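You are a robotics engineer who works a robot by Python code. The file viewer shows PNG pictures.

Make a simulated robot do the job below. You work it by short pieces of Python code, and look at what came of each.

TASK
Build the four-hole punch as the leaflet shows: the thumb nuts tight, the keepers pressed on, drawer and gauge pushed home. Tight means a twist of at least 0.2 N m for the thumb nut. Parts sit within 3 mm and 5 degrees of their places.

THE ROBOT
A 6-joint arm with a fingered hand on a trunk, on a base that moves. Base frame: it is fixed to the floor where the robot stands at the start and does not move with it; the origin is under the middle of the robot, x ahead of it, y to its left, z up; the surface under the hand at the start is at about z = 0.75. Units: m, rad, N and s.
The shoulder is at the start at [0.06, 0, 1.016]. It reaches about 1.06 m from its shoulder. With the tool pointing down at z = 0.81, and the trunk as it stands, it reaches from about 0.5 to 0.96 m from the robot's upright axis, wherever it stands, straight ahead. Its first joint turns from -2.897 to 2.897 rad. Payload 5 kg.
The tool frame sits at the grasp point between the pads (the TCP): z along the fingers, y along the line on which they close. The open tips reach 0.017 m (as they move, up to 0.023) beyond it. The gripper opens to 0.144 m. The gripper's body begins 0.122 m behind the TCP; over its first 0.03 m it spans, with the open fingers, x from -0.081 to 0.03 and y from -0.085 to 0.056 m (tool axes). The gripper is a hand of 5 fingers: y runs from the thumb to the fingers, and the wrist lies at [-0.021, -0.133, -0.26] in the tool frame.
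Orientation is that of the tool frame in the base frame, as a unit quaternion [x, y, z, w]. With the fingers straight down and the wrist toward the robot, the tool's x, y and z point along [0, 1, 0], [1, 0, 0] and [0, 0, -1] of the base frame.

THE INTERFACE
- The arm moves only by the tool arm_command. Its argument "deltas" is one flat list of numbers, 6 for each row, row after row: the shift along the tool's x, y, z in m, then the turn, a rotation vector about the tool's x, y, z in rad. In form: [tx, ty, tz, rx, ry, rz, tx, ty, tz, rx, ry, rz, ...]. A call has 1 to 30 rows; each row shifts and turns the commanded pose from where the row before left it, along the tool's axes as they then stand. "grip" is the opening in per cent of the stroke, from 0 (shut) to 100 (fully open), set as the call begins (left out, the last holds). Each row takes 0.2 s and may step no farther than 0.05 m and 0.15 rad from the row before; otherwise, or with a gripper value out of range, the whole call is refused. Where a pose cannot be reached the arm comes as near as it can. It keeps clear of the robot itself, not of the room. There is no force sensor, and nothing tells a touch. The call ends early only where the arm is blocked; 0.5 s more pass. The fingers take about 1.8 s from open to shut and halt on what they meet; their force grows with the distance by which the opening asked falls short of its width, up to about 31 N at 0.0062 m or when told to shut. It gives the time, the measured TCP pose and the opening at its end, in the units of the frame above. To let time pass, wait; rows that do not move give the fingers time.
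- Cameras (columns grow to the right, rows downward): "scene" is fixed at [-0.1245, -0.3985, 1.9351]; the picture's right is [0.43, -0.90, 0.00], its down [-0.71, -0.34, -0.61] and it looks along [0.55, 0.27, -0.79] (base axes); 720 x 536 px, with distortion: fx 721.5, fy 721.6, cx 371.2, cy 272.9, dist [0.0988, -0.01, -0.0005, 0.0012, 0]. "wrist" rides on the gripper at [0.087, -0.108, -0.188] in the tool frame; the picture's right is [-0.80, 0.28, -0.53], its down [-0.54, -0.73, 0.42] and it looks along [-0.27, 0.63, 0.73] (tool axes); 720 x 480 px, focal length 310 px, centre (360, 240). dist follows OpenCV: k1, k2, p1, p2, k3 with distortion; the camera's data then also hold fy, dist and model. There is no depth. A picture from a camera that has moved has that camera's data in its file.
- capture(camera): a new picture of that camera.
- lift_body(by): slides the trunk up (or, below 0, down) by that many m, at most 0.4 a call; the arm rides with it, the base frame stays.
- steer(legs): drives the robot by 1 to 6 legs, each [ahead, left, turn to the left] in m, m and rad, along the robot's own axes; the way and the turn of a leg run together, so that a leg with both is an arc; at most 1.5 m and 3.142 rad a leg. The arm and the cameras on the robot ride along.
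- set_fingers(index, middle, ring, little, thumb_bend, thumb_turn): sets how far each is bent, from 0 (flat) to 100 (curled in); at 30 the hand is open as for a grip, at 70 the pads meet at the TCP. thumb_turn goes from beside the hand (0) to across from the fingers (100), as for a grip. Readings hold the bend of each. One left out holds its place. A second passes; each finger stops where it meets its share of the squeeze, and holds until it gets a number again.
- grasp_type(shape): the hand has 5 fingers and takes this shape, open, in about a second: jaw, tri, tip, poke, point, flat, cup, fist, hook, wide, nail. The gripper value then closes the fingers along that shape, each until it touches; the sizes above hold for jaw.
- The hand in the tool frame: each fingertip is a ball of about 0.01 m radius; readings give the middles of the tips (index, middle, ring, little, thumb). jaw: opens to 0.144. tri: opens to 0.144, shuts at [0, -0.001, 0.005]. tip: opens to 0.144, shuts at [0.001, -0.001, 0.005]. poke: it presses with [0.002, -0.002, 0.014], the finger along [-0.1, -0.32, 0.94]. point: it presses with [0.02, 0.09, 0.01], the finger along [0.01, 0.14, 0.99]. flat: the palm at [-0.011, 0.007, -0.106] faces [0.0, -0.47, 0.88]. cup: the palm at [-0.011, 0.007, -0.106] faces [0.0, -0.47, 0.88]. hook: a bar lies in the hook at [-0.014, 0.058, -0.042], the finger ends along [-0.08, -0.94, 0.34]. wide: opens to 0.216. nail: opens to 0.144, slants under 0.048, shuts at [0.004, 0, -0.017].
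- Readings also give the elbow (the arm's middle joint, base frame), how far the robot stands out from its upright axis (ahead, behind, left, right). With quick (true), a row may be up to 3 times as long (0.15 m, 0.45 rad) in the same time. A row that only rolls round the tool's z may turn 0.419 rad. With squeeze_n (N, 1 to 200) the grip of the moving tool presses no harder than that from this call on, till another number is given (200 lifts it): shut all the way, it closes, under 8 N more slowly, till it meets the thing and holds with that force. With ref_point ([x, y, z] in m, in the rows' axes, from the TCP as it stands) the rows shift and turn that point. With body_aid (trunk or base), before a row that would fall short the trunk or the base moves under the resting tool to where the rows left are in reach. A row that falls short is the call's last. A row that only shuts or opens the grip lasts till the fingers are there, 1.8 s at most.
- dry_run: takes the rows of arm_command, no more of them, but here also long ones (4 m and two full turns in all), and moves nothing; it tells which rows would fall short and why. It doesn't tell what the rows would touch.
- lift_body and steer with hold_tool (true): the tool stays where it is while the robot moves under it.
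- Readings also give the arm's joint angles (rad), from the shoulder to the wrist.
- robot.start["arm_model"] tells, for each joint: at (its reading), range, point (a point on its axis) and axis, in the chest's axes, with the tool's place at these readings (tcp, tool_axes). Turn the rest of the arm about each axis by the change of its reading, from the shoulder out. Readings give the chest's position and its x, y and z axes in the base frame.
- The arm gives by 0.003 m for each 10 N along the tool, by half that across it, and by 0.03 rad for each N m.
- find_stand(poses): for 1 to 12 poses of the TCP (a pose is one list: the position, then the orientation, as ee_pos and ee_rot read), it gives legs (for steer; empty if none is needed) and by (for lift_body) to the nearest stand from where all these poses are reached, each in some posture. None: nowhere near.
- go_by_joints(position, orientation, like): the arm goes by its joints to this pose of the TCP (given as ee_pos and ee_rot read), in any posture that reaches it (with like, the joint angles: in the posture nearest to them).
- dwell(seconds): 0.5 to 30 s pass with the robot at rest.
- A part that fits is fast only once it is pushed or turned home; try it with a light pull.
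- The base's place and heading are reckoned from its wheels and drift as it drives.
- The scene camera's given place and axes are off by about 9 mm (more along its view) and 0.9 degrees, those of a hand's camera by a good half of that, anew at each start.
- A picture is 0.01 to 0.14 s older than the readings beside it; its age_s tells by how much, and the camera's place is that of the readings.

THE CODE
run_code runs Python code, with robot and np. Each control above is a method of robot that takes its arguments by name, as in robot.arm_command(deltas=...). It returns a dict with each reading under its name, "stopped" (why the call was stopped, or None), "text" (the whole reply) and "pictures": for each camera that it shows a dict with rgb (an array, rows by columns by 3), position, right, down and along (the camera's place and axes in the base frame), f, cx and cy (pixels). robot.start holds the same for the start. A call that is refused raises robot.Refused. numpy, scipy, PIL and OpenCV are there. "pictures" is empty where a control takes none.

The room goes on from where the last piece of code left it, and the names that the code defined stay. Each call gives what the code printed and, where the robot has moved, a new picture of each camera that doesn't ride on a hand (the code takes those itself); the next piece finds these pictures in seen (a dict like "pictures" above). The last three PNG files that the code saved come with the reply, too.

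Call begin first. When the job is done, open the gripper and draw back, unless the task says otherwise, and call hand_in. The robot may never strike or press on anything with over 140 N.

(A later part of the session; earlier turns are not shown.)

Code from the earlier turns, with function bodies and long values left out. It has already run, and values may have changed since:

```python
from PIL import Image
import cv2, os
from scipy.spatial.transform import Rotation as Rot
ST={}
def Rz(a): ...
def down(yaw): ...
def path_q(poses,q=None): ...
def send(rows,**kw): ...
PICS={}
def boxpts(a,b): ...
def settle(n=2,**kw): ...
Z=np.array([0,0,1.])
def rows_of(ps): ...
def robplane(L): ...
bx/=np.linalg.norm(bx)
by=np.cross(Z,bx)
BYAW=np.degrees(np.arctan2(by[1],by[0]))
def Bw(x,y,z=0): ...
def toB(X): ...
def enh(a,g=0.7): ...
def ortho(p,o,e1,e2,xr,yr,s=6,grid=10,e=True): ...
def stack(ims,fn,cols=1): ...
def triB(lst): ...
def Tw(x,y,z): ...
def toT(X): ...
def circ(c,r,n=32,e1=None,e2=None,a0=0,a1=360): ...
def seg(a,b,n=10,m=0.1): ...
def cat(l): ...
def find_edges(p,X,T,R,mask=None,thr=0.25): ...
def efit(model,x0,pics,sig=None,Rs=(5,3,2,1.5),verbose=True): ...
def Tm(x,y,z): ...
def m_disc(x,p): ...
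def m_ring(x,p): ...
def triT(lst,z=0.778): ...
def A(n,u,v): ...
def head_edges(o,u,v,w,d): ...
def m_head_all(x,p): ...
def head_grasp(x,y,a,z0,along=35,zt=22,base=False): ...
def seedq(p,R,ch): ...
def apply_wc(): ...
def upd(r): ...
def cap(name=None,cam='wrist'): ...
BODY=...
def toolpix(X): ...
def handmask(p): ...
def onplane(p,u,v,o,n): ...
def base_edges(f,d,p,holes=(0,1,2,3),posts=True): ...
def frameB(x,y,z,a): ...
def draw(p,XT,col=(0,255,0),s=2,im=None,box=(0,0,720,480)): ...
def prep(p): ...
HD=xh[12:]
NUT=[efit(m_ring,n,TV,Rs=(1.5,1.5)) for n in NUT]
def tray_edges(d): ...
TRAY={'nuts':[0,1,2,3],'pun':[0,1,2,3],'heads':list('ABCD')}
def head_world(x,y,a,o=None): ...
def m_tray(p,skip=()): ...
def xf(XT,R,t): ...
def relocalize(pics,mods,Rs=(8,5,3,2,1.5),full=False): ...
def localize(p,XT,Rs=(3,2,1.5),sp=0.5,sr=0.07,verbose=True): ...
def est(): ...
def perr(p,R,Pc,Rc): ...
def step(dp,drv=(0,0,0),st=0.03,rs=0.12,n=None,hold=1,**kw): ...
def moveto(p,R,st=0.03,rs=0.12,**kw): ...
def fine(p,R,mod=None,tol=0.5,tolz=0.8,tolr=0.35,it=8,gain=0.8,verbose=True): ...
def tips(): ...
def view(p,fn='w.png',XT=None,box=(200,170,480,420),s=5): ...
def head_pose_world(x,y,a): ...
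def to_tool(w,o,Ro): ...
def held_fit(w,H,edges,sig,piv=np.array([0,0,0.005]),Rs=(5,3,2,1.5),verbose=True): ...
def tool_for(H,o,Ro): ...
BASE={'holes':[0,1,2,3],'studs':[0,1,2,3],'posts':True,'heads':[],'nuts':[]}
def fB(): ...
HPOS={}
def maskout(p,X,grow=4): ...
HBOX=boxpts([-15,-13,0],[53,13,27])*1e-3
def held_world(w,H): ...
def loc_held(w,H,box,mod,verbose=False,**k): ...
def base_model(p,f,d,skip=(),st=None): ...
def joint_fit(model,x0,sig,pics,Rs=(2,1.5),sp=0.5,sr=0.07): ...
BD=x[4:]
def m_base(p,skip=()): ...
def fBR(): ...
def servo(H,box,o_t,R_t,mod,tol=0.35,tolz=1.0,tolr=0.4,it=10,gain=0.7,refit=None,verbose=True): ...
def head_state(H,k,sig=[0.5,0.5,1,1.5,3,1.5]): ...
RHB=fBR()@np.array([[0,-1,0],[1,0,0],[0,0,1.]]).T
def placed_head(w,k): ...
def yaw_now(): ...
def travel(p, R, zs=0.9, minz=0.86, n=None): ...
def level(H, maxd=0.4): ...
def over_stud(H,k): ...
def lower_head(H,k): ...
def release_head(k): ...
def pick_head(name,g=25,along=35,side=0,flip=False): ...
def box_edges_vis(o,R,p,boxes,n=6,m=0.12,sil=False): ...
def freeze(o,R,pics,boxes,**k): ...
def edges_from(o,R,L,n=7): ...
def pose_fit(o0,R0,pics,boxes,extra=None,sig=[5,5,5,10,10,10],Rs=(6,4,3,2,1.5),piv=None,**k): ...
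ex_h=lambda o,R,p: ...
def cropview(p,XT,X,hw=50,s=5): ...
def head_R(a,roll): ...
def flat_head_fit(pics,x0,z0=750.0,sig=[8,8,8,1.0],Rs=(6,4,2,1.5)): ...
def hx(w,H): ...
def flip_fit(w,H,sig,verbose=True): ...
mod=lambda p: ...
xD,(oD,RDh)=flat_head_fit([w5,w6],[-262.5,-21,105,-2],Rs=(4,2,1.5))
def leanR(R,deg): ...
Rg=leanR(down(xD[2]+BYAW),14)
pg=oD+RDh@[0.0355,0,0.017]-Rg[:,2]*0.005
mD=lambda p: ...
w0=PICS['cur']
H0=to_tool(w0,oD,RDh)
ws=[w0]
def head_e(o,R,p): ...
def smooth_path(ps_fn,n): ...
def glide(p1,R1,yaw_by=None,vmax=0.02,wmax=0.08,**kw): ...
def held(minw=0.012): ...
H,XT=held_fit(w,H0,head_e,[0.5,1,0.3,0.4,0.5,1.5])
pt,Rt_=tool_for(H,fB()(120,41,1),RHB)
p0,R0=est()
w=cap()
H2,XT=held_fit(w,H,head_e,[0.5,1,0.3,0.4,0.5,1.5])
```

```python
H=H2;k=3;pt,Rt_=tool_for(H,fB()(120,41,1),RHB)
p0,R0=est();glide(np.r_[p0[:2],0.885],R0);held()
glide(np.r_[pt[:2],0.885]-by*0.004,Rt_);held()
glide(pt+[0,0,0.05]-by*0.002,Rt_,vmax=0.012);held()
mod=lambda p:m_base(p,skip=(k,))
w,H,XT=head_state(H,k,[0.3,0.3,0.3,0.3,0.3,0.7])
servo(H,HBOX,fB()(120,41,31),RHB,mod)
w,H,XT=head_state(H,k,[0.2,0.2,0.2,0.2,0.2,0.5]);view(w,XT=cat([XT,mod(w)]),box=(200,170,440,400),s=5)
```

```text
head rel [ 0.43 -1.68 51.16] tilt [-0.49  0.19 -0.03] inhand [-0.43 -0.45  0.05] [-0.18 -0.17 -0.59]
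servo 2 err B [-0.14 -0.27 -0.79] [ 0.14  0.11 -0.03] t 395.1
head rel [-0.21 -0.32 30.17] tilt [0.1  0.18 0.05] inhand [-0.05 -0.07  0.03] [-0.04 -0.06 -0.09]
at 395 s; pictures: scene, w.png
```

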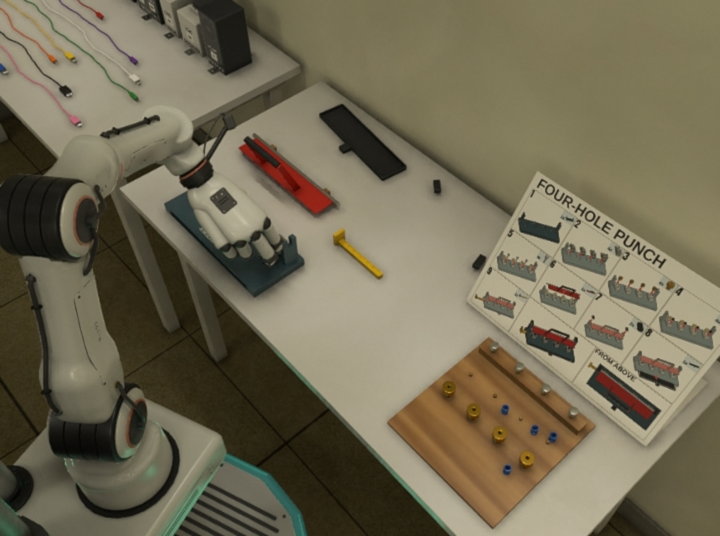

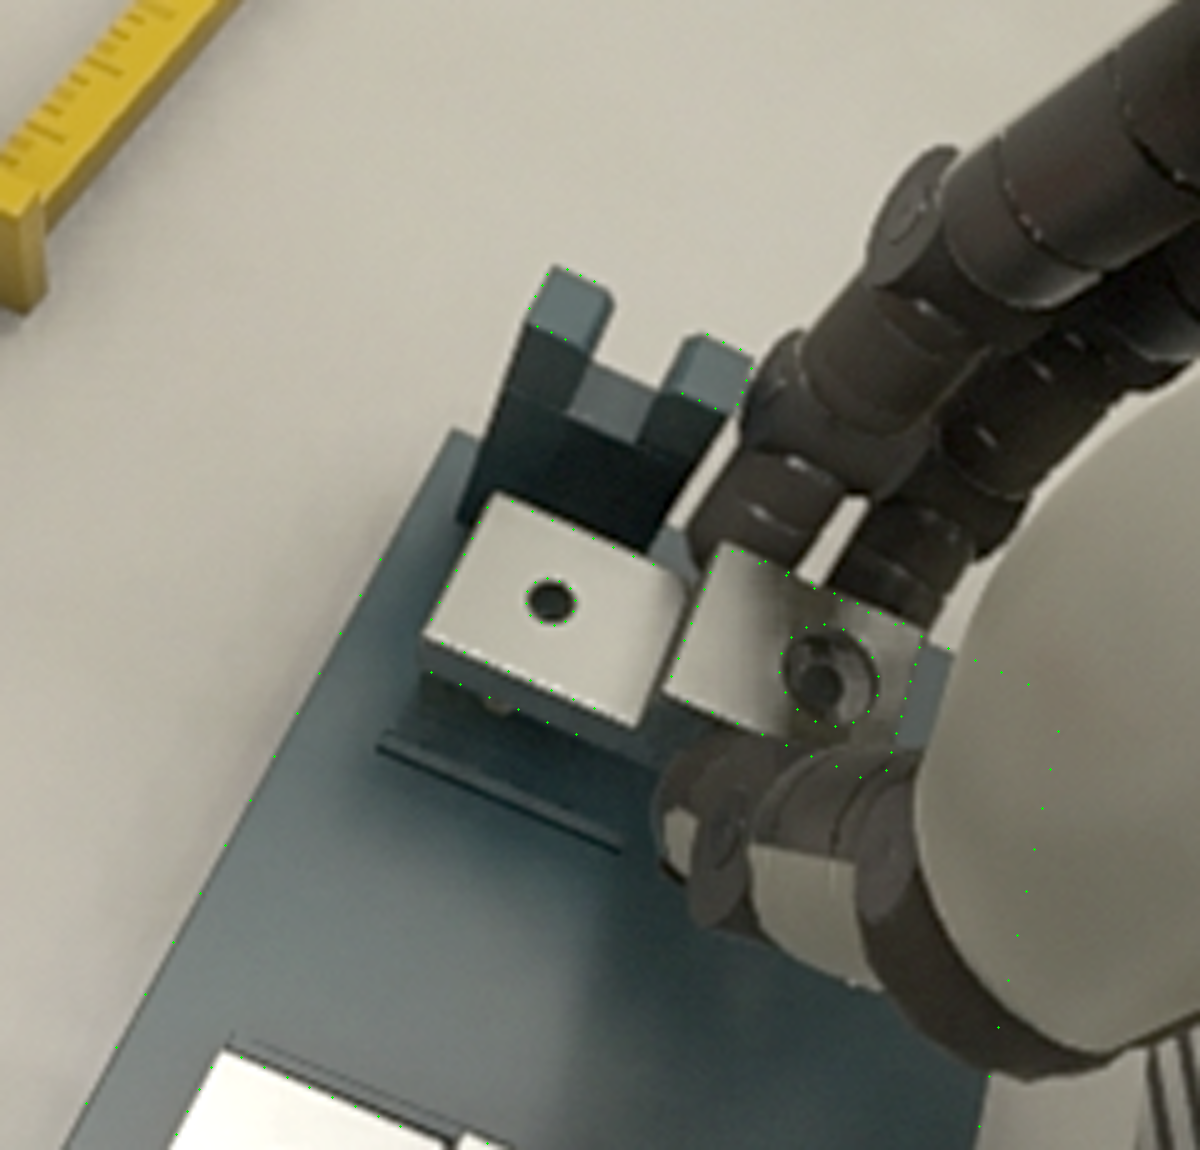

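```python
ok,w,XT=lower_head(H,k);view(w,XT=XT,box=(200,170,440,400),s=5)
```

```text
head rel [-0.78  0.38 26.3 ] tilt [ 0.15  0.77 -0.04] inhand [-0.19  0.08  0.05] [-0.2  -0.6   0.07]
head rel [-0.31  0.3  23.67] tilt [ 0.17  0.52 -0.21] inhand [-0.11  0.08 -0.03] [-0.17 -0.42  0.27]
head rel [-0.04  0.33 20.25] tilt [-0.21  0.39 -0.43] inhand [-0.05  0.24  0.04] [-0.13 -0.47  0.48]
head rel [ 0.15 -0.63 12.72] tilt [-0.04  0.24  0.47] inhand [ 0.08 -0.28 -0.27] [-0.09  0.01 -0.29]
head rel [ 0.12 -0.7   7.19] tilt [-0.18  0.05  0.15] inhand [ 0.27 -0.07 -0.4 ] [-0.12  0.22 -0.08]
head rel [-0.17  0.31  4.32] tilt [ 0.38  0.36 -0.07] inhand [-0.13  0.08  0.04] [-0.18 -0.58  0.23]
head rel [0.04 0.66 3.39] tilt [-0.75 -0.63 -0.14] inhand [ 0.23 -0.16 -0.55] [-0.24  0.41 -0.3 ]
head rel [-0.4   0.2   1.33] tilt [-0.47 -0.31 -0.07] inhand [ 0.12 -0.24 -0.41] [-0.12  0.02 -0.26]
at 401 s; pictures: scene, w.png
```

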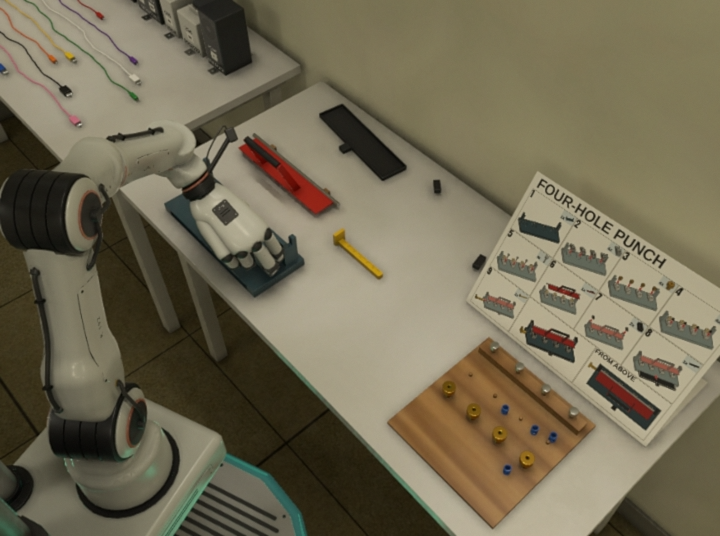

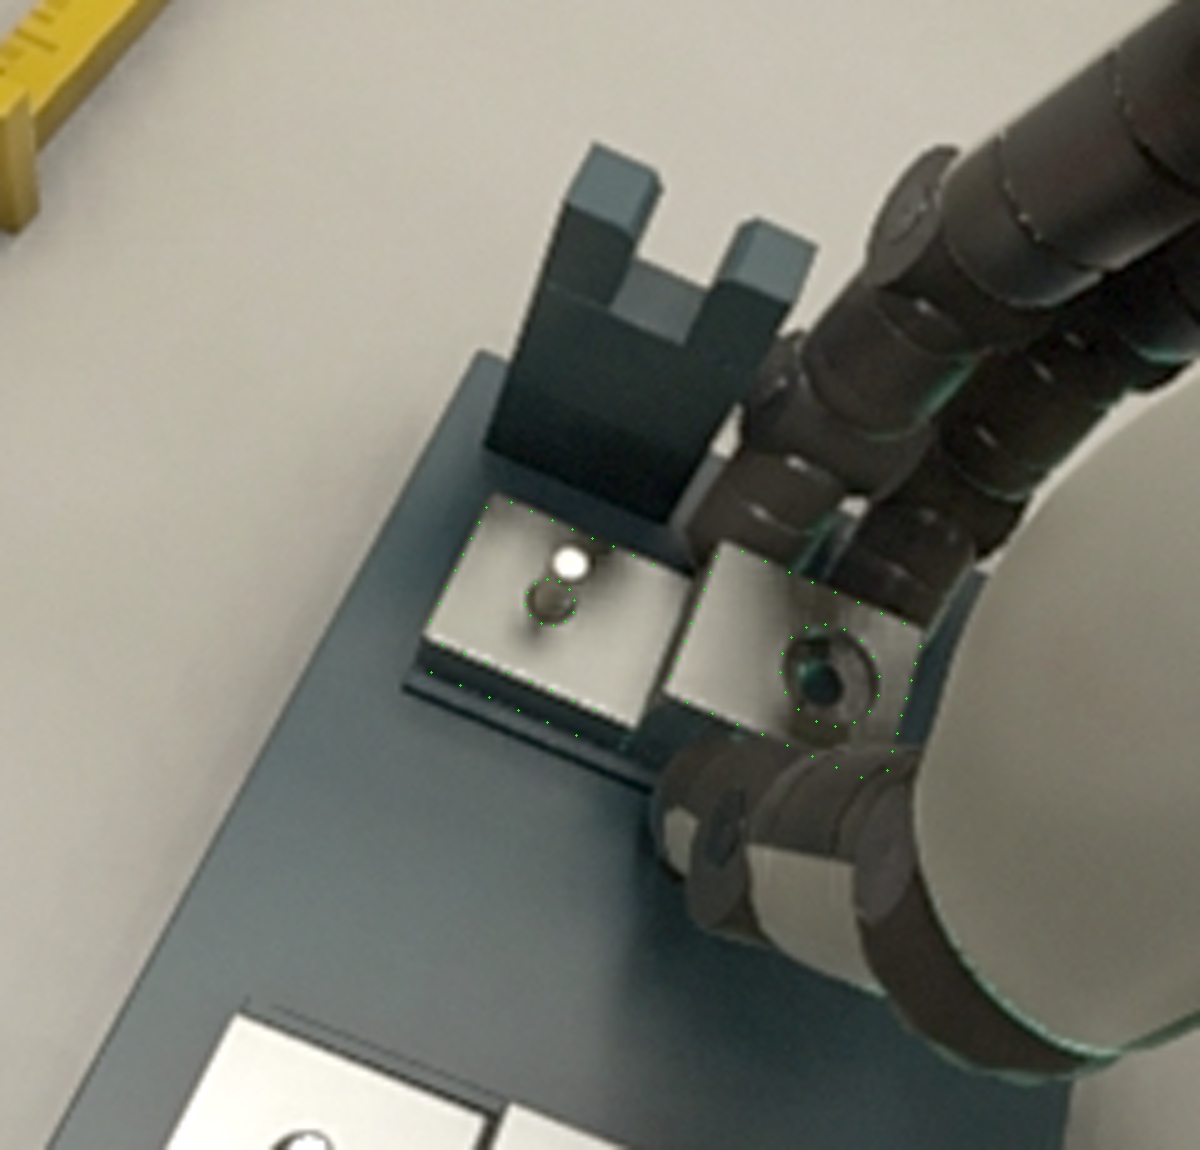

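```python
step([0,0,-0.0008]);settle(1,grip=24);settle(1)
step(-by*0.012+Z*0.035,st=0.01);step(Z*0.05)
w=cap('h4');HPOS[3]=placed_head(w,3);BASE['heads'].append(3);BASE['holes'].remove(3)
upd(robot.grasp_type(shape='tip'));settle(1,grip=23)
glide(Bw(100,20,110),down(-70),vmax=0.04,wmax=0.12);cap('h5')
glide(Bw(20,60,100),down(-21),vmax=0.04,wmax=0.12);cap('h6')
glide(Bw(140,50,100),down(10),vmax=0.04,wmax=0.12);cap('h7')
def head_pose_B(k,x):
    R=Rot.from_rotvec(np.radians(x[3]*Z+x[4]*bx+x[5]*by)).as_matrix()@RHB;return fB()(-120+80*k+x[0],41+x[1],x[2]),R
def mh(x,p):
    L=base_model(p,fB(),BD)
    for k in range(4):
        o,R=head_pose_B(k,x[6*k:6*k+6]);L.append(head_edges(o,*R.T,HD))
    return cat(L)
x=joint_fit(mh,[0,0,1,0,0,0]*4,[1,1,2,2,2,2]*4,['h4','h5','h6','h7','front4'][:4])
print(x.reshape(4,6).round(2))
for k in range(4): o,R=head_pose_B(k,x[6*k:6*k+6]);HPOS[k]=(o,*R.T)
stack([draw(PICS[n],m_base(PICS[n]),s=1.5,box=(0,130,480,480)) for n in('h4','h5','h6','h7')],'a.png',2)
```

```text
[-1.01  0.07  2.93 -0.42  0.09 -0.11] sd [0.34 0.12 0.92 0.25 0.27 0.28] n 66 med 0.10
[-0.26 -0.17  0.42 -0.5   0.05  0.71  0.26 -1.06  1.37 -0.21 -0.18  1.    0.24  0.58  0.39 -0.81  0.46 -0.45  0.45  0.27  0.55  0.08  0.56 -1.29]
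[[-0.2  -0.58 -0.04 -0.02  0.01 -0.03]
 [-0.44 -0.88  0.2   0.03  0.02  0.05]
 [-0.36 -1.22 -0.06 -0.15  0.01 -0.03]
 [-0.05 -0.77 -0.33  0.01 -0.01 -0.06]]
[[-0.26 -0.17  0.42 -0.5   0.05  0.71]
 [ 0.26 -1.06  1.37 -0.21 -0.18  1.  ]
 [ 0.24  0.58  0.39 -0.81  0.46 -0.45]
 [ 0.45  0.27  0.55  0.08  0.56 -1.29]]
at 417 s; pictures: scene, a.png
```

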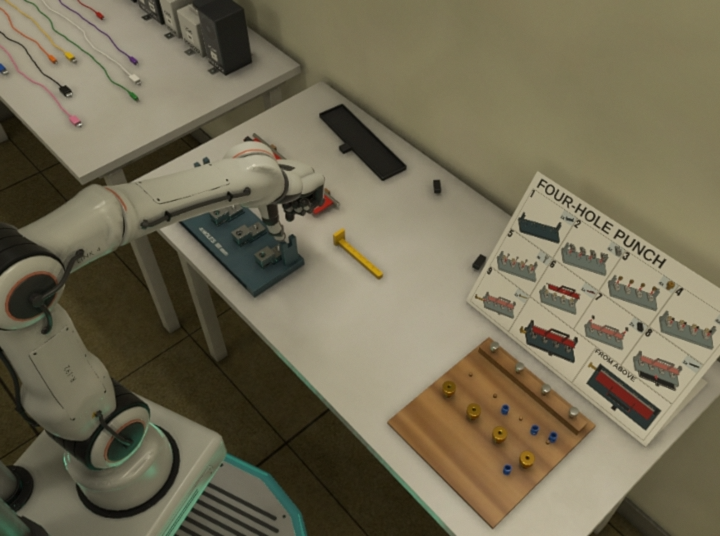

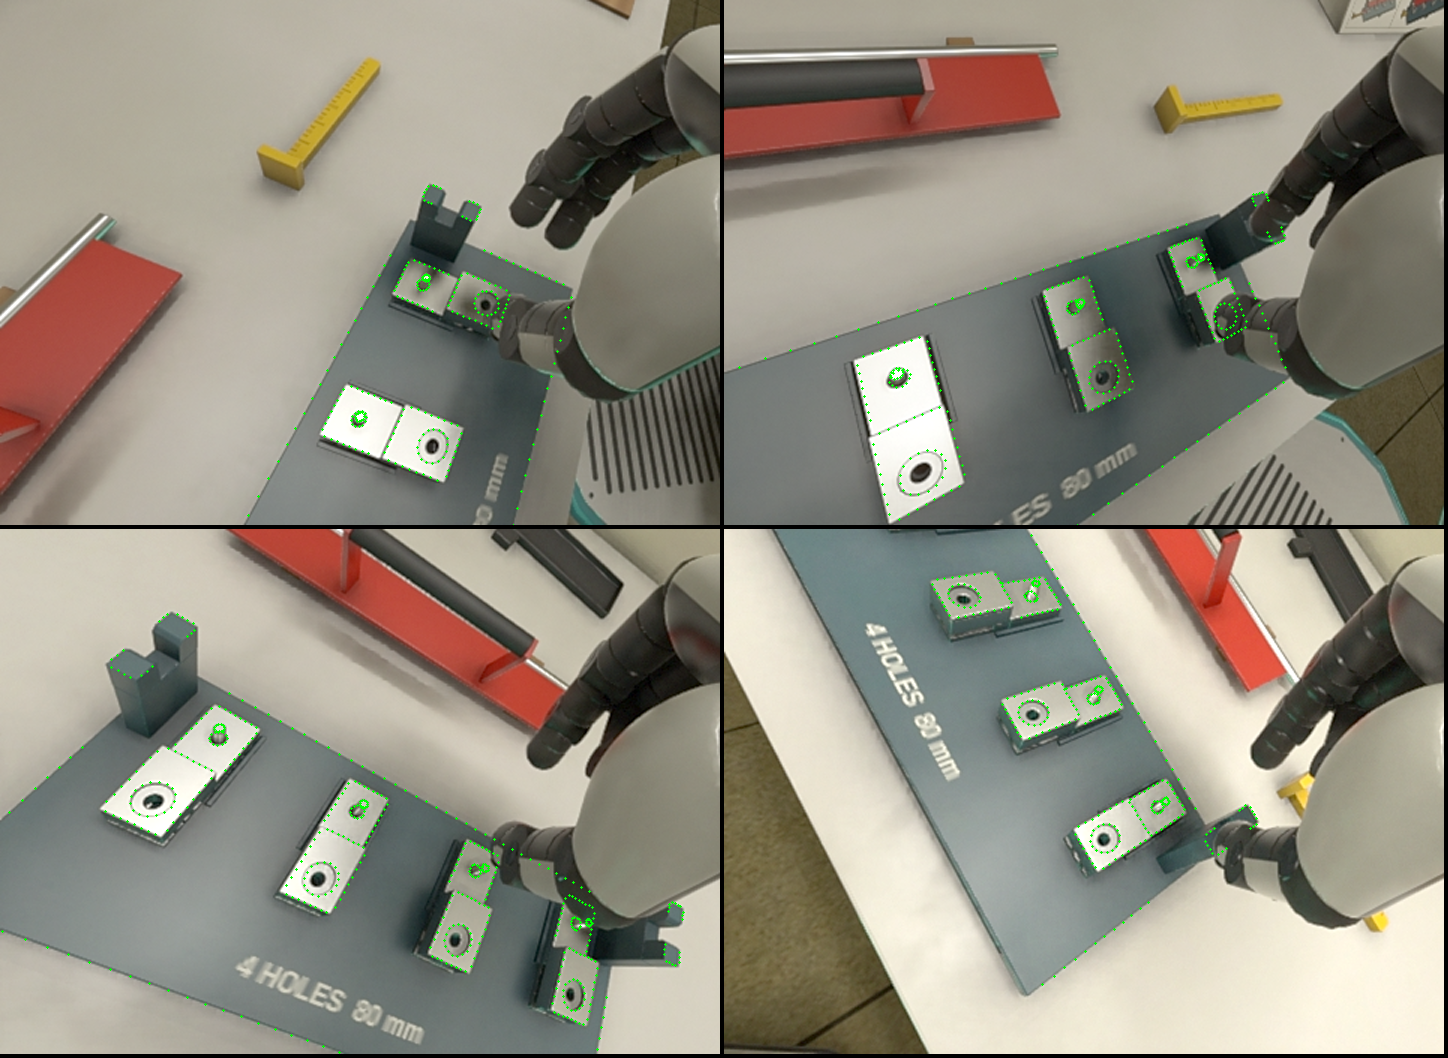

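```python
def cyl_parts(o,a,p,r,z0,z1,top=True,bot=True,side=True,n=20,ns=4):
    c=p['position']-(o+a*z1*1e-3);e1=c-a*(c@a);d=np.linalg.norm(e1);e1/=d;e2=np.cross(a,e1);r_=r*1e-3
    ph=np.arccos(min(r_/d,0.99));L=[]
    if top: L.append(circ(o+a*z1*1e-3,r_,n,e1,e2))
    if side:
        for s in(-1,1):
            q=o+r_*(np.cos(ph)*e1+s*np.sin(ph)*e2);L.append(seg(q+a*z0*1e-3,q+a*z1*1e-3,ns,0.2))
    if bot: L.append(circ(o+a*z0*1e-3,r_,n//2,e1,e2,-65,75))
    return L
ND=np.array([11.8,14,28,6.5,3.45])
def nut_e(o,R,p,d=None,neck=True):
    rk,zk,zt,rn,rh=ND if d is None else d;a=R[:,2]
    L=cyl_parts(o,a,p,rk,zk,zt,n=28)+[circ(o+a*zt*1e-3,rh*1e-3,10,R[:,0],R[:,1])]
    if neck: L+=cyl_parts(o,a,p,rn,0,5,top=False,n=14,ns=2)
    return cat(L)
x=efit(lambda x,p:cat([nut_e(Tm(*NUT[k][:2],757.8),np.eye(3),p,x) for k in(0,1)]),ND,['g','g2','g3'][:0]+['t1','t2','t6','d2','d3','d4'],sig=[2]*5,Rs=(2,1.5))
ND=x
def pick_round(pos,ztop,yaw,g,dz=0,sq=15,hover=0.03):
    pg=np.r_[pos[:2],ztop+dz*1e-3];Rg=down(yaw)
    settle(1,grip=g)
    travel(pg+[0,0,hover],Rg,zs=0.88);moveto(pg+[0,0,hover],Rg)
    fine(pg+[0,0,hover],Rg,m_tray,tol=0.7,it=5)
    step([0,0,-hover],st=0.01);fine(pg,Rg,m_tray,tol=0.5,it=6)
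    w0=PICS['cur'];settle(1,grip=0,squeeze_n=sq);settle(2)
    return w0
j=1;on=Tm(*NUT[j][:2],757.8)
w0=pick_round(on,0.7858,5,24,dz=-0.5,sq=15);print(ST['gripper_width'],tips())
TRAY['nuts'].remove(j)
w1=cap('g');localize(w1,m_tray(w1))
H0=to_tool(w1,on,np.eye(3))
step([0,0,0.02],st=0.004,hold=2);w2=cap('g2');print(ST['gripper_width'],tips())
stack([view(w0,XT=nut_e(on,np.eye(3),w0),box=(300,250,410,360),s=5),view(w1,XT=nut_e(on,np.eye(3),w1),box=(300,250,410,360),s=5),view(w2,XT=nut_e(*held_world(w2,H0),w2),box=(300,250,410,360),s=5)],'w.png',3)
```

```text
[11.66 15.03 27.93  6.7   3.64] sd [0.02 0.19 0.09 0.06 0.03] n 773 med 0.22
travel n 13 ikerr 0.0000 dq 0.15 minq5 0.66 leaf 0.147 [-0.  -1.6  0.3]
fine 2 err [-0.18  0.   -0.14] [ 0.1   0.04 -0.12] vis-est [-1.3 -0.3  0.3] t 423.6
fine 5 err [ 0.11  0.28 -0.24] [-0.2   0.42  0.38] vis-est [-1.7 -0.8  0.2] t 427.8
0.0191 [[1.1, 18.7, 5.3], [-11.9, -4.4, -80.9], [0.4, -21.2, 3.9]]
[-0.84 -0.61  0.19  0.02  0.02 -0.08] sd [0.06 0.07 0.1  0.05 0.05 0.03] n 130 med 0.33
0.0191 [[1.1, 18.7, 5.3], [-12.1, -3.9, -82.9], [0.4, -21.2, 3.9]]
at 431 s; pictures: scene, w.png
```

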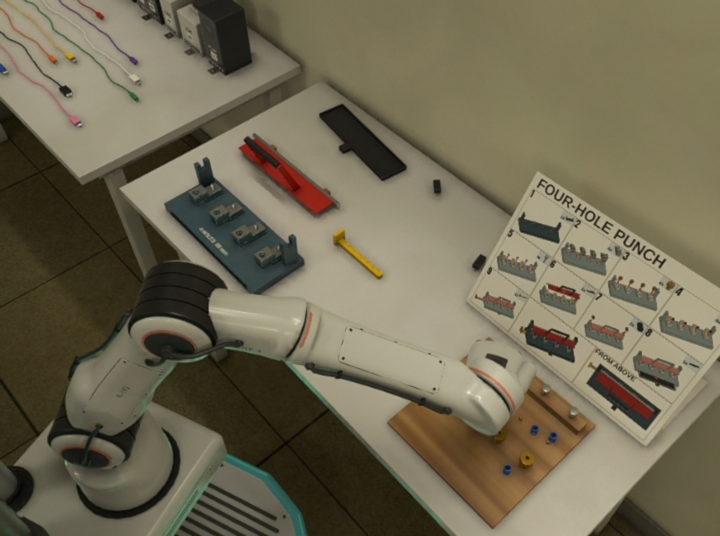

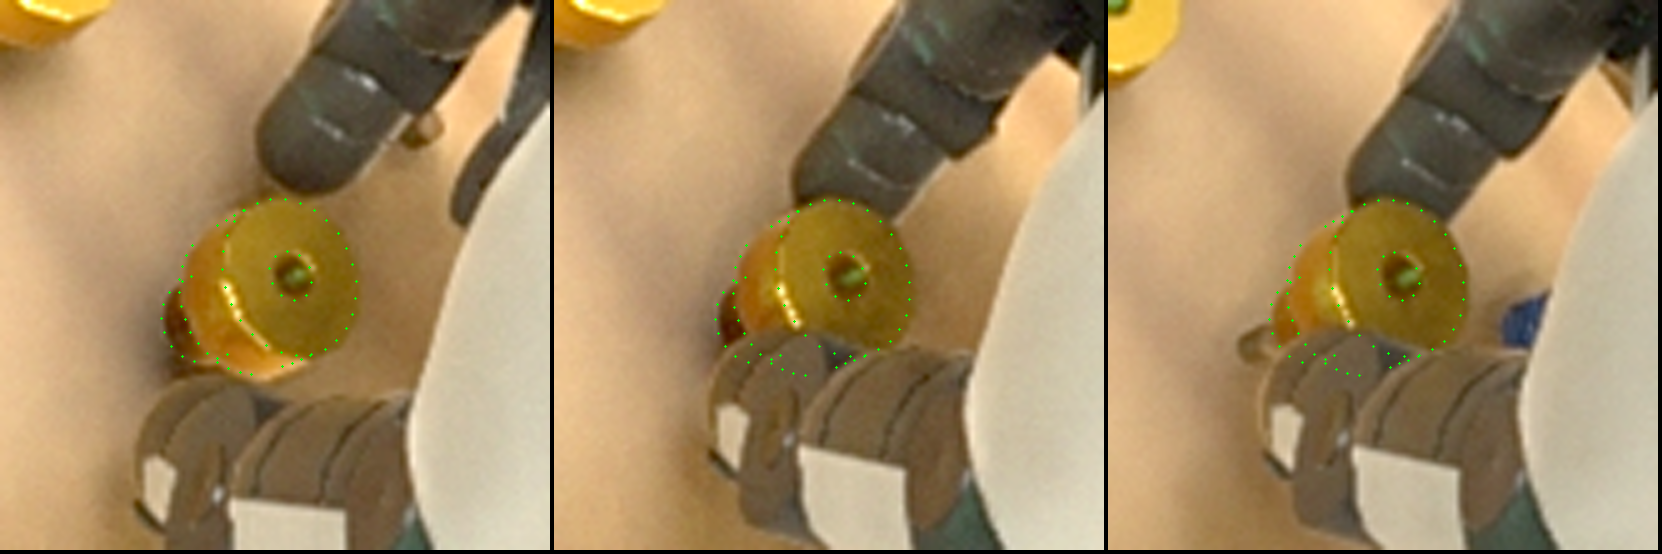

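```python
def pinch_mask(p):
    m=np.ones((480,720),np.uint8);cv2.fillPoly(m,[BODY],0);t=np.array(p['st']['fingertips'][4])
    a=toolpix(t)[0];b=toolpix(t+[0,-0.003,-0.022])[0];I=lambda x:tuple(np.round(x).astype(int).tolist())
    cv2.line(m,I(a),I(b),0,34);cv2.line(m,I(b),(400,345),0,44);return m
def round_fit(w,H,edges,sig,verbose=True,Rs=(2.5,2,1.5)):
    m0=w['mask'];w['mask']=pinch_mask(w);r=held_fit(w,H,edges,sig,Rs=Rs,verbose=verbose);w['mask']=m0;return r
Hb,_=round_fit(w0,to_tool(w0,on,np.eye(3)),nut_e,[1,1,0.2,3,3,0.01])
H,XT=round_fit(w2,H0,nut_e,[1,1,0.2,3,3,0.01]);print(H0[0]*1e3,H[0]*1e3,H[1][:,2])
NBOX=boxpts([-13,-13,0],[13,13,28])*1e-3
k=2
def upright_tool(H,o,yaw):
    R=down(yaw);a=R@H[1][:,2];R=Rot.from_rotvec(np.cross(a,Z)).as_matrix()@R;return o-R@H[0],R
pt,Rt_=upright_tool(H,fB()(40,41,31),40)
p0,R0=est();glide(np.r_[p0[:2],0.88],R0);held()
glide(np.r_[pt[:2],0.88],Rt_,vmax=0.04);held()
glide(pt+[0,0,0.008],Rt_);held()
w=cap('cur');mod=lambda p:m_base(p,skip=(k,));loc_held(w,H,NBOX,mod,True)
H2,XT=round_fit(w,H,nut_e,[1,1,0.2,3,3,0.01])
a=draw(w,cat([XT,m_base(w)]),s=4,box=(220,150,460,400));Image.fromarray(a).save('w.png')
```

```text
[-0.37  0.27 -0.04  1.47 -0.08 -0.  ] sd [0.12 0.15 0.2  0.56 0.52 0.01] n 53 med 0.33
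[-0.67  0.37 -0.04  1.    0.32 -0.  ] sd [0.12 0.17 0.2  0.83 0.48 0.01] n 41 med 0.23
[-0.1599 -0.1187 27.199 ] [-0.7038 -0.1411 27.1545] [-0.0082  0.0109 -0.9999]
[ 0.81 -0.94 -1.27  0.02 -0.02 -0.09] sd [0.07 0.06 0.11 0.04 0.05 0.03] n 346 med 0.18
[ 0.55  0.17 -0.01  1.71 -0.73 -0.  ] sd [0.13 0.17 0.2  0.88 0.57 0.01] n 41 med 0.26
at 440 s; pictures: scene, w.png
```

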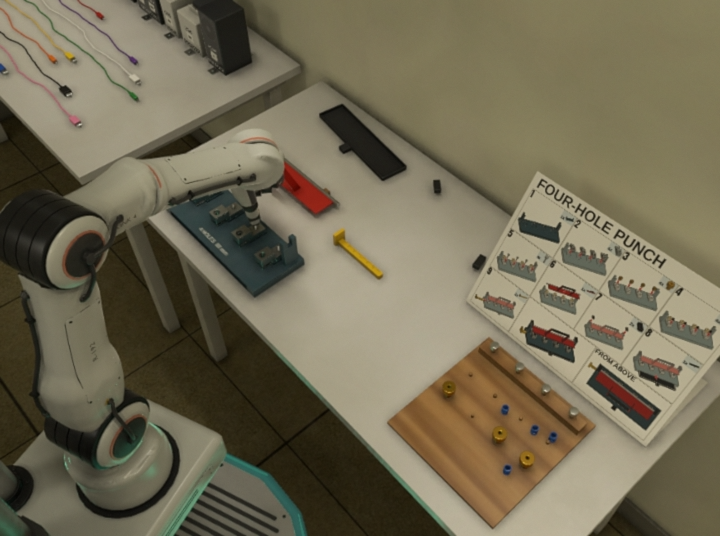

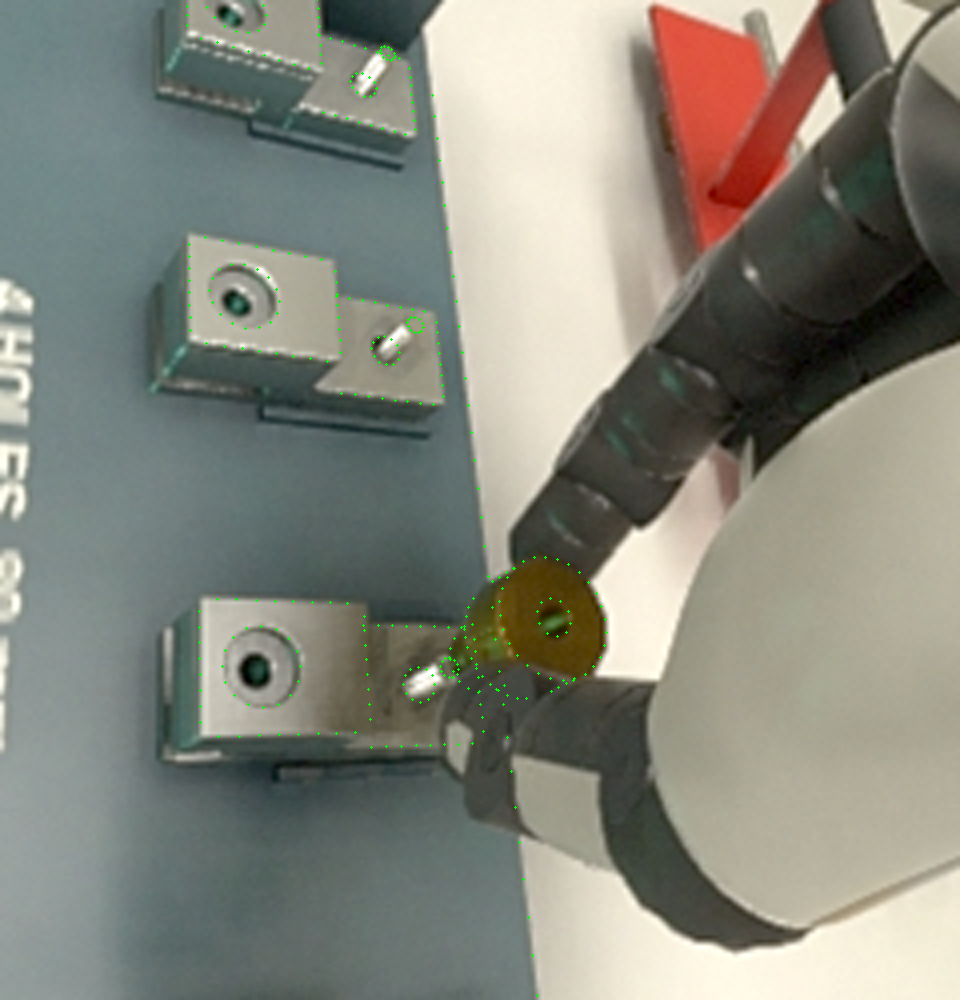

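```python
def servo_up(H,box,o_t,yaw,mod,**k):
    R=down(yaw);a=R@H[1][:,2];R=Rot.from_rotvec(np.cross(a,Z)).as_matrix()@R
    return servo(H,box,o_t,R@H[1],mod,**k)
def upH(o): return (np.array(o,float),np.diag([1.,-1,-1]))
def nut_state(H,k,sig=[0.7,0.7,1.5,1,1,0.01],name='cur'):
    w=cap(name);loc_held(w,H,NBOX,lambda p:m_base(p,skip=()))
    H2,XT=round_fit(w,H,nut_e,sig,verbose=False);o,R=held_world(w,H2);d=o-fB()(-120+80*k,41,0);o1,_=held_world(w,H);d1=o1-fB()(-120+80*k,41,0)
    f=lambda d:np.round(np.array([d@bx,d@by,d[2]])*1e3,1)
    print('hand',f(d1),'nut',f(d),'inhand',np.round((H2[0]-H[0])*1e3,1),'tilt',np.round(np.degrees(R[:2,2]),1),'yaw %.1f'%yaw_now(),ST['gripper_width'])
    return w,H2,XT
BASE['studs'].remove(k)
H,XT=round_fit(w,upH([-0.0003,0,0.0272]),nut_e,[1,1,0.1,.2,.2,0.01]);print(H[0]*1e3)
servo_up(H,NBOX,fB()(40,41,29.5),40,mod)
ims=[]
for i in range(6):
    step([0,0,-0.002]);w,H2,XT=nut_state(H,k);ims.append(view(w,XT=XT,box=(290,260,400,360),s=4))
stack(ims,'w.png',3)
```

```text
[-0.05  0.27 -0.01  0.03 -0.01 -0.  ] sd [0.12 0.16 0.1  0.2  0.19 0.01] n 42 med 0.49
[-0.3512  0.2579 27.1933]
servo 7 err B [ 0.13 -0.32  0.44] [-0.04  0.03 -0.05] t 443.7
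hand [ 0.3 -0.5 27.3] nut [ 1.1 -0.6 28.1] inhand [-0.3 -0.8 -0.8] tilt [1.1 0.1] yaw 40.1 0.0192
hand [-0.3 -1.3 25.7] nut [ 0.3 -1.  26.2] inhand [-0.6 -0.3 -0.5] tilt [0.  0.9] yaw 40.1 0.0192
hand [-1.  -0.8 23.7] nut [-0.1 -0.4 24.2] inhand [-0.8 -0.5 -0.6] tilt [-0.2  1.4] yaw 40.1 0.0191
hand [-1.  -0.8 21.7] nut [-0.7 -0.4 22.3] inhand [-0.4 -0.  -0.5] tilt [-0.3  0.7] yaw 40.1 0.0191
hand [-0.4 -0.1 19.9] nut [ 0.3  0.2 20.3] inhand [-0.6 -0.5 -0.4] tilt [0.  0.8] yaw 40.1 0.0191
hand [-0.3 -0.1 17.8] nut [ 0.   0.3 18.1] inhand [-0.5 -0.1 -0.3] tilt [-0.1  0.3] yaw 40.1 0.0191
at 447 s; pictures: scene, w.png
```

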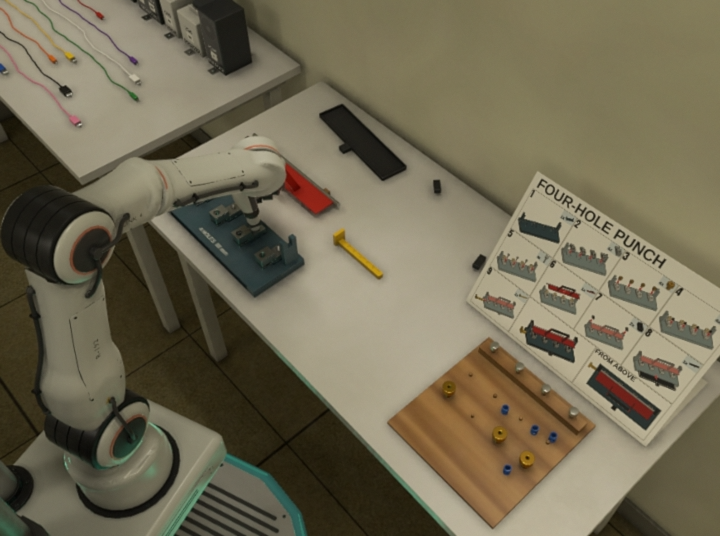

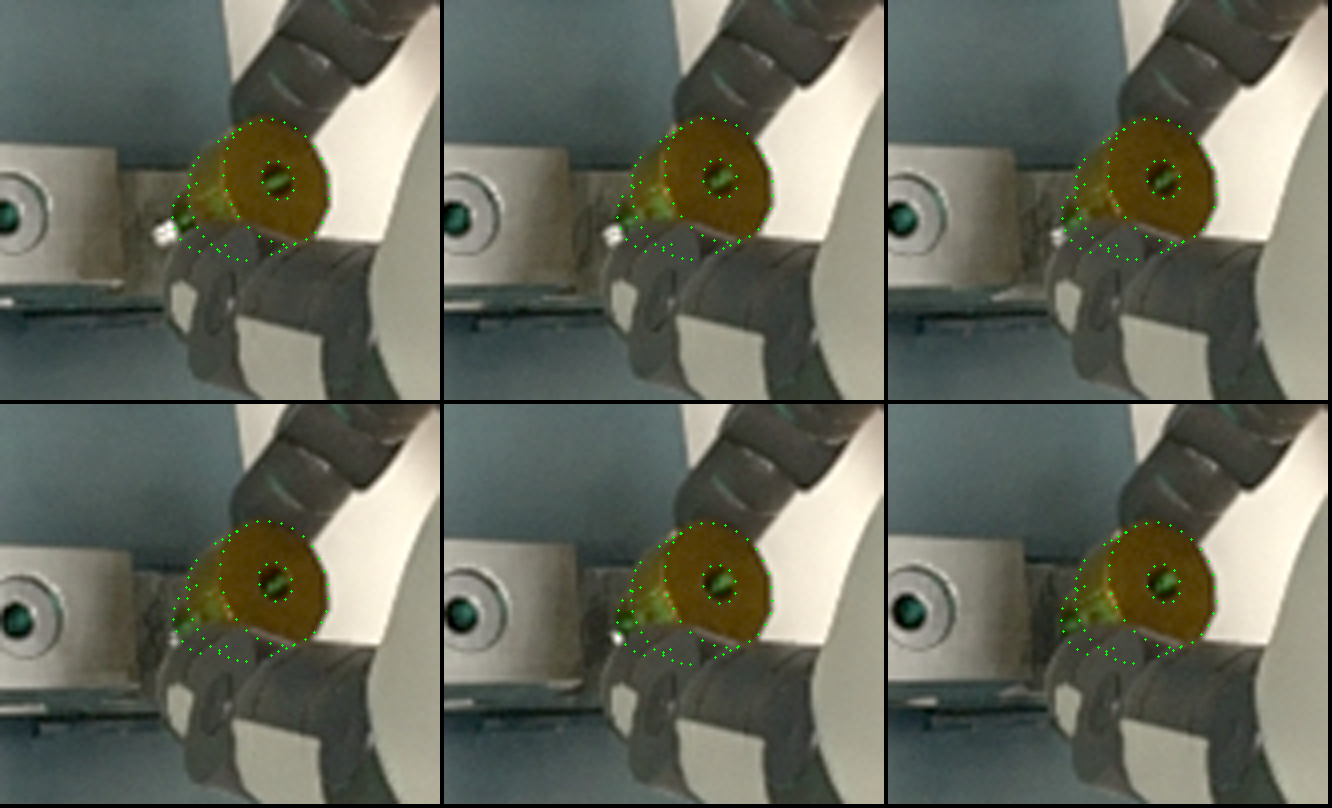

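```python
ims=[]
for i in range(4):
    step([0,0,-0.0013]);w,H2,XT=nut_state(H,k);ims.append(view(w,XT=XT,box=(290,260,400,360),s=4))
stack(ims,'w.png',2)
```

```text
hand [-0.5  0.3 15.7] nut [-0.4  0.2 16.4] inhand [ 0.1 -0.1 -0.7] tilt [ 0.1 -0. ] yaw 40.1 0.0191
hand [-0.7  0.2 15.5] nut [-0.9  0.3 16.2] inhand [-0.   0.2 -0.7] tilt [-0.6 -0.1] yaw 40.1 0.0191
hand [-0.5  0.3 15.3] nut [-0.6  0.3 16.2] inhand [ 0.   0.  -0.9] tilt [-0.2 -0.1] yaw 40.0 0.0191
hand [-0.6  0.4 15. ] nut [-0.5  0.6 15.8] inhand [-0.2  0.1 -0.7] tilt [-0.9  0.2] yaw 40.0 0.0191
at 449 s; pictures: scene, w.png
```

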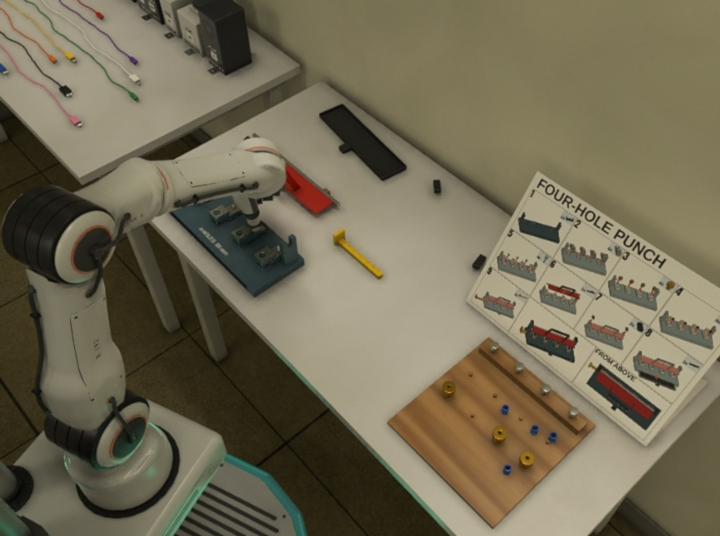

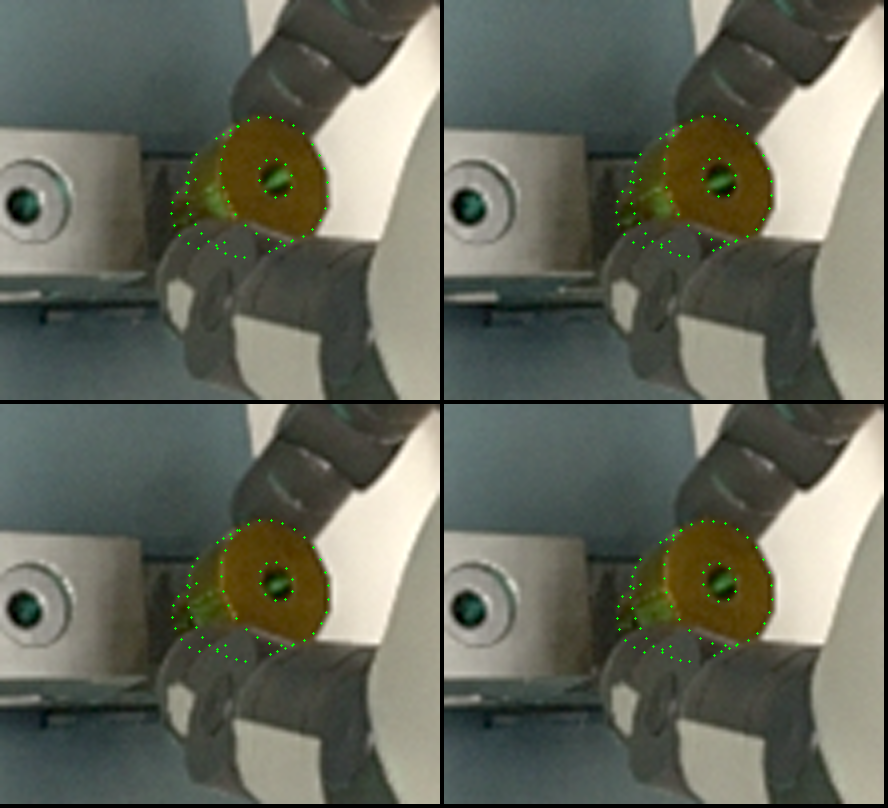

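```python
def twist(deg,dz=0,rs=0.1,hold=1,**kw):
    n=max(1,int(np.ceil(abs(np.radians(deg))/rs)));R=est()[1];ax=R.T@Z
    return send([np.r_[ax*dz*1e-3/n,ax*np.radians(deg)/n]]*n+[np.zeros(6)]*hold,**kw)
step([0,0,0.002]);w,H2,XT=nut_state(H,k)
ims=[]
for i in range(4):
    twist(-25,rs=0.08);w,H2,XT=nut_state(H,k);print('   vis-est',np.round((w['Pt']-w['Pe'])*1e3,1),tips());ims.append(view(w,XT=XT,box=(280,250,410,370),s=4))
stack(ims,'w.png',2)
```

```text
hand [-0.7  0.1 15.4] nut [-0.5  0.3 16. ] inhand [-0.3 -0.1 -0.6] tilt [-0.7  0.4] yaw 40.0 0.0191
hand [-0.7 -0.2 15.6] nut [ 0.2  0.2 16.7] inhand [-0.9 -0.2 -1.1] tilt [-0.2  0.2] yaw 15.4 0.0189
   vis-est [ 0.7 -1.  -1.3] [[1.1, 18.7, 5.3], [-12.3, -3.1, -82.8], [-2.2, -20.2, 3.5]]
hand [ 2.2  0.7 16.9] nut [ 0.5  0.7 16. ] inhand [1.7 0.3 0.8] tilt [ 0.5 -0.1] yaw -9.1 0.0174
   vis-est [ 1.  -0.8 -0.8] [[1.1, 18.7, 5.3], [-12.3, -3.1, -82.8], [-6.4, -19.8, 3.1]]
hand [ 6.1  0.2 15.7] nut [ 6.3  0.6 16.5] inhand [-0.1  0.4 -0.8] tilt [-0.7  0.3] yaw -34.6 0.0164
   vis-est [-0.1 -0.4 -0.7] [[1.2, 16.9, 4.2], [-12.3, -3.1, -82.8], [-12.3, -15.0, 1.4]]
hand [ 7.1 -3.4 15.8] nut [ 7.3 -3.2 15.6] inhand [-0.   0.3  0.2] tilt [0.2 0.6] yaw -60.1 0.0147
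   vis-est [-0.8  0.   0.1] [[0.8, 15.7, 5.1], [-12.3, -3.1, -82.8], [-10.8, -10.5, 0.6]]
at 456 s; pictures: scene, w.png
```

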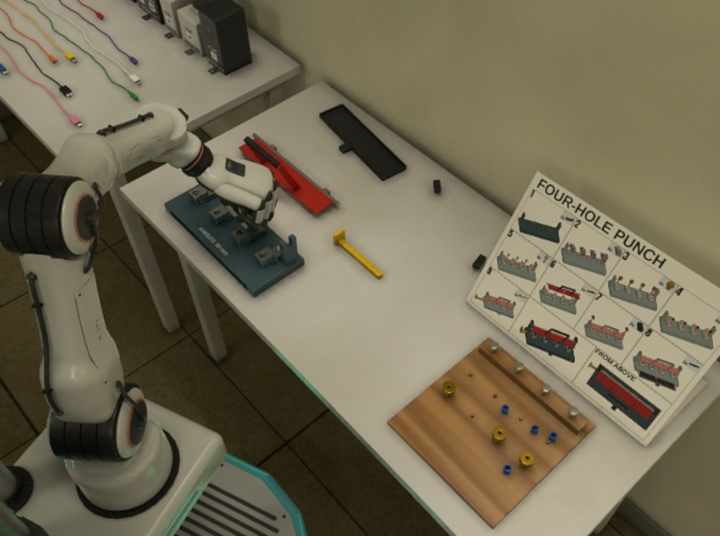

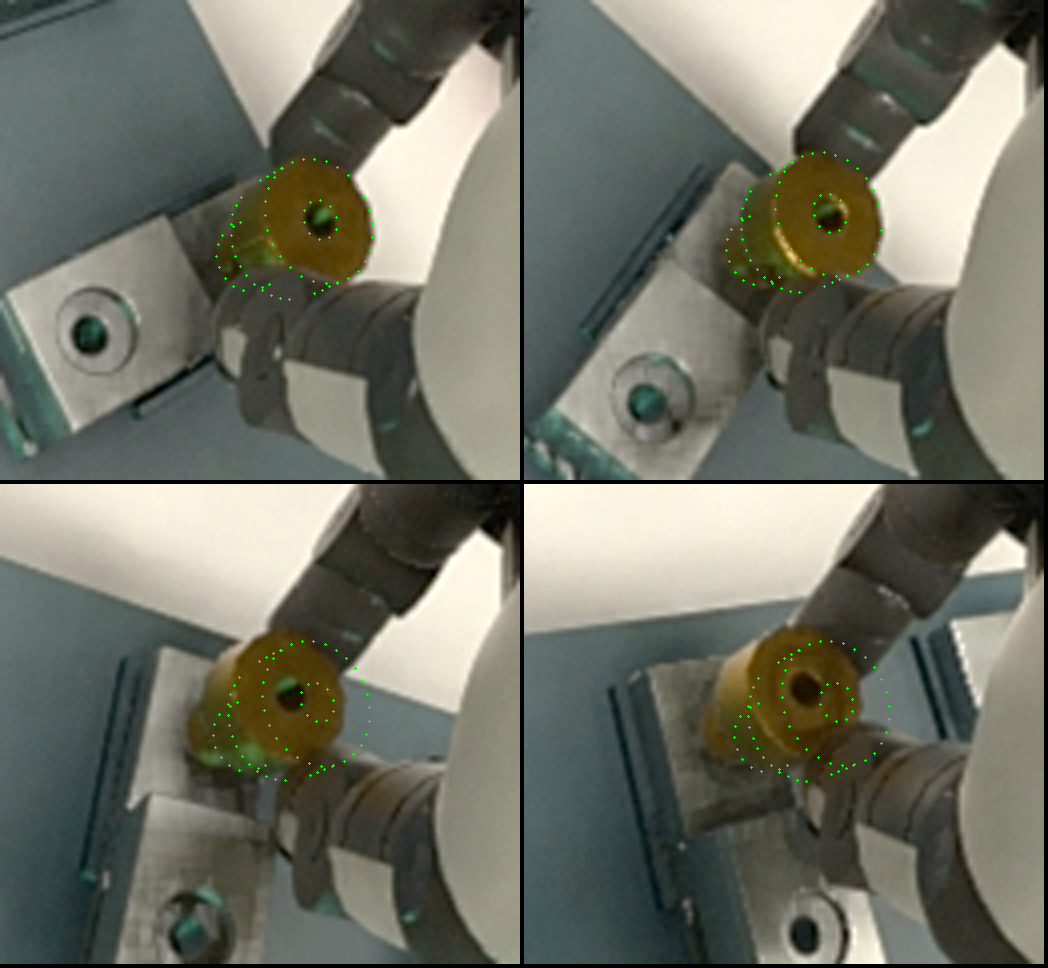

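```python
step([0,0,0.003],grip=22);step([0,0,0.04],st=0.01);print(tips(),ST['gripper_width'])
def nut_measure(k,pics,z0=15):
    def model(x,p):
        R=Rot.from_rotvec(np.radians(x[3]*bx+x[4]*by)).as_matrix();return nut_e(fB()(-120+80*k+x[0],41+x[1],x[2]),R,p)
    return efit(model,[0,0,z0,0,0],pics,sig=[0.15,0.15,3,0.2,0.2],Rs=(3,2,1.5)),model
w=cap('n1');localize(w,m_base(w))
x,mm=nut_measure(2,[w])
view(w,XT=cat([m_base(w),mm(x,w)]),box=(220,250,420,420),s=5)
```

```text
[[-0.5, 27.2, 6.0], [-12.0, -5.4, -66.9], [0.3, -27.8, 3.7]] 0.0332
[-0.32 -0.03  0.    0.11 -0.04 -0.09] sd [0.09 0.07 0.11 0.05 0.05 0.02] n 322 med 0.25
[-0.05  0.05 17.24 -0.15 -0.08] sd [0.14 0.1  0.35 0.18 0.19] n 57 med 0.44
at 458 s; pictures: scene, w.png
```

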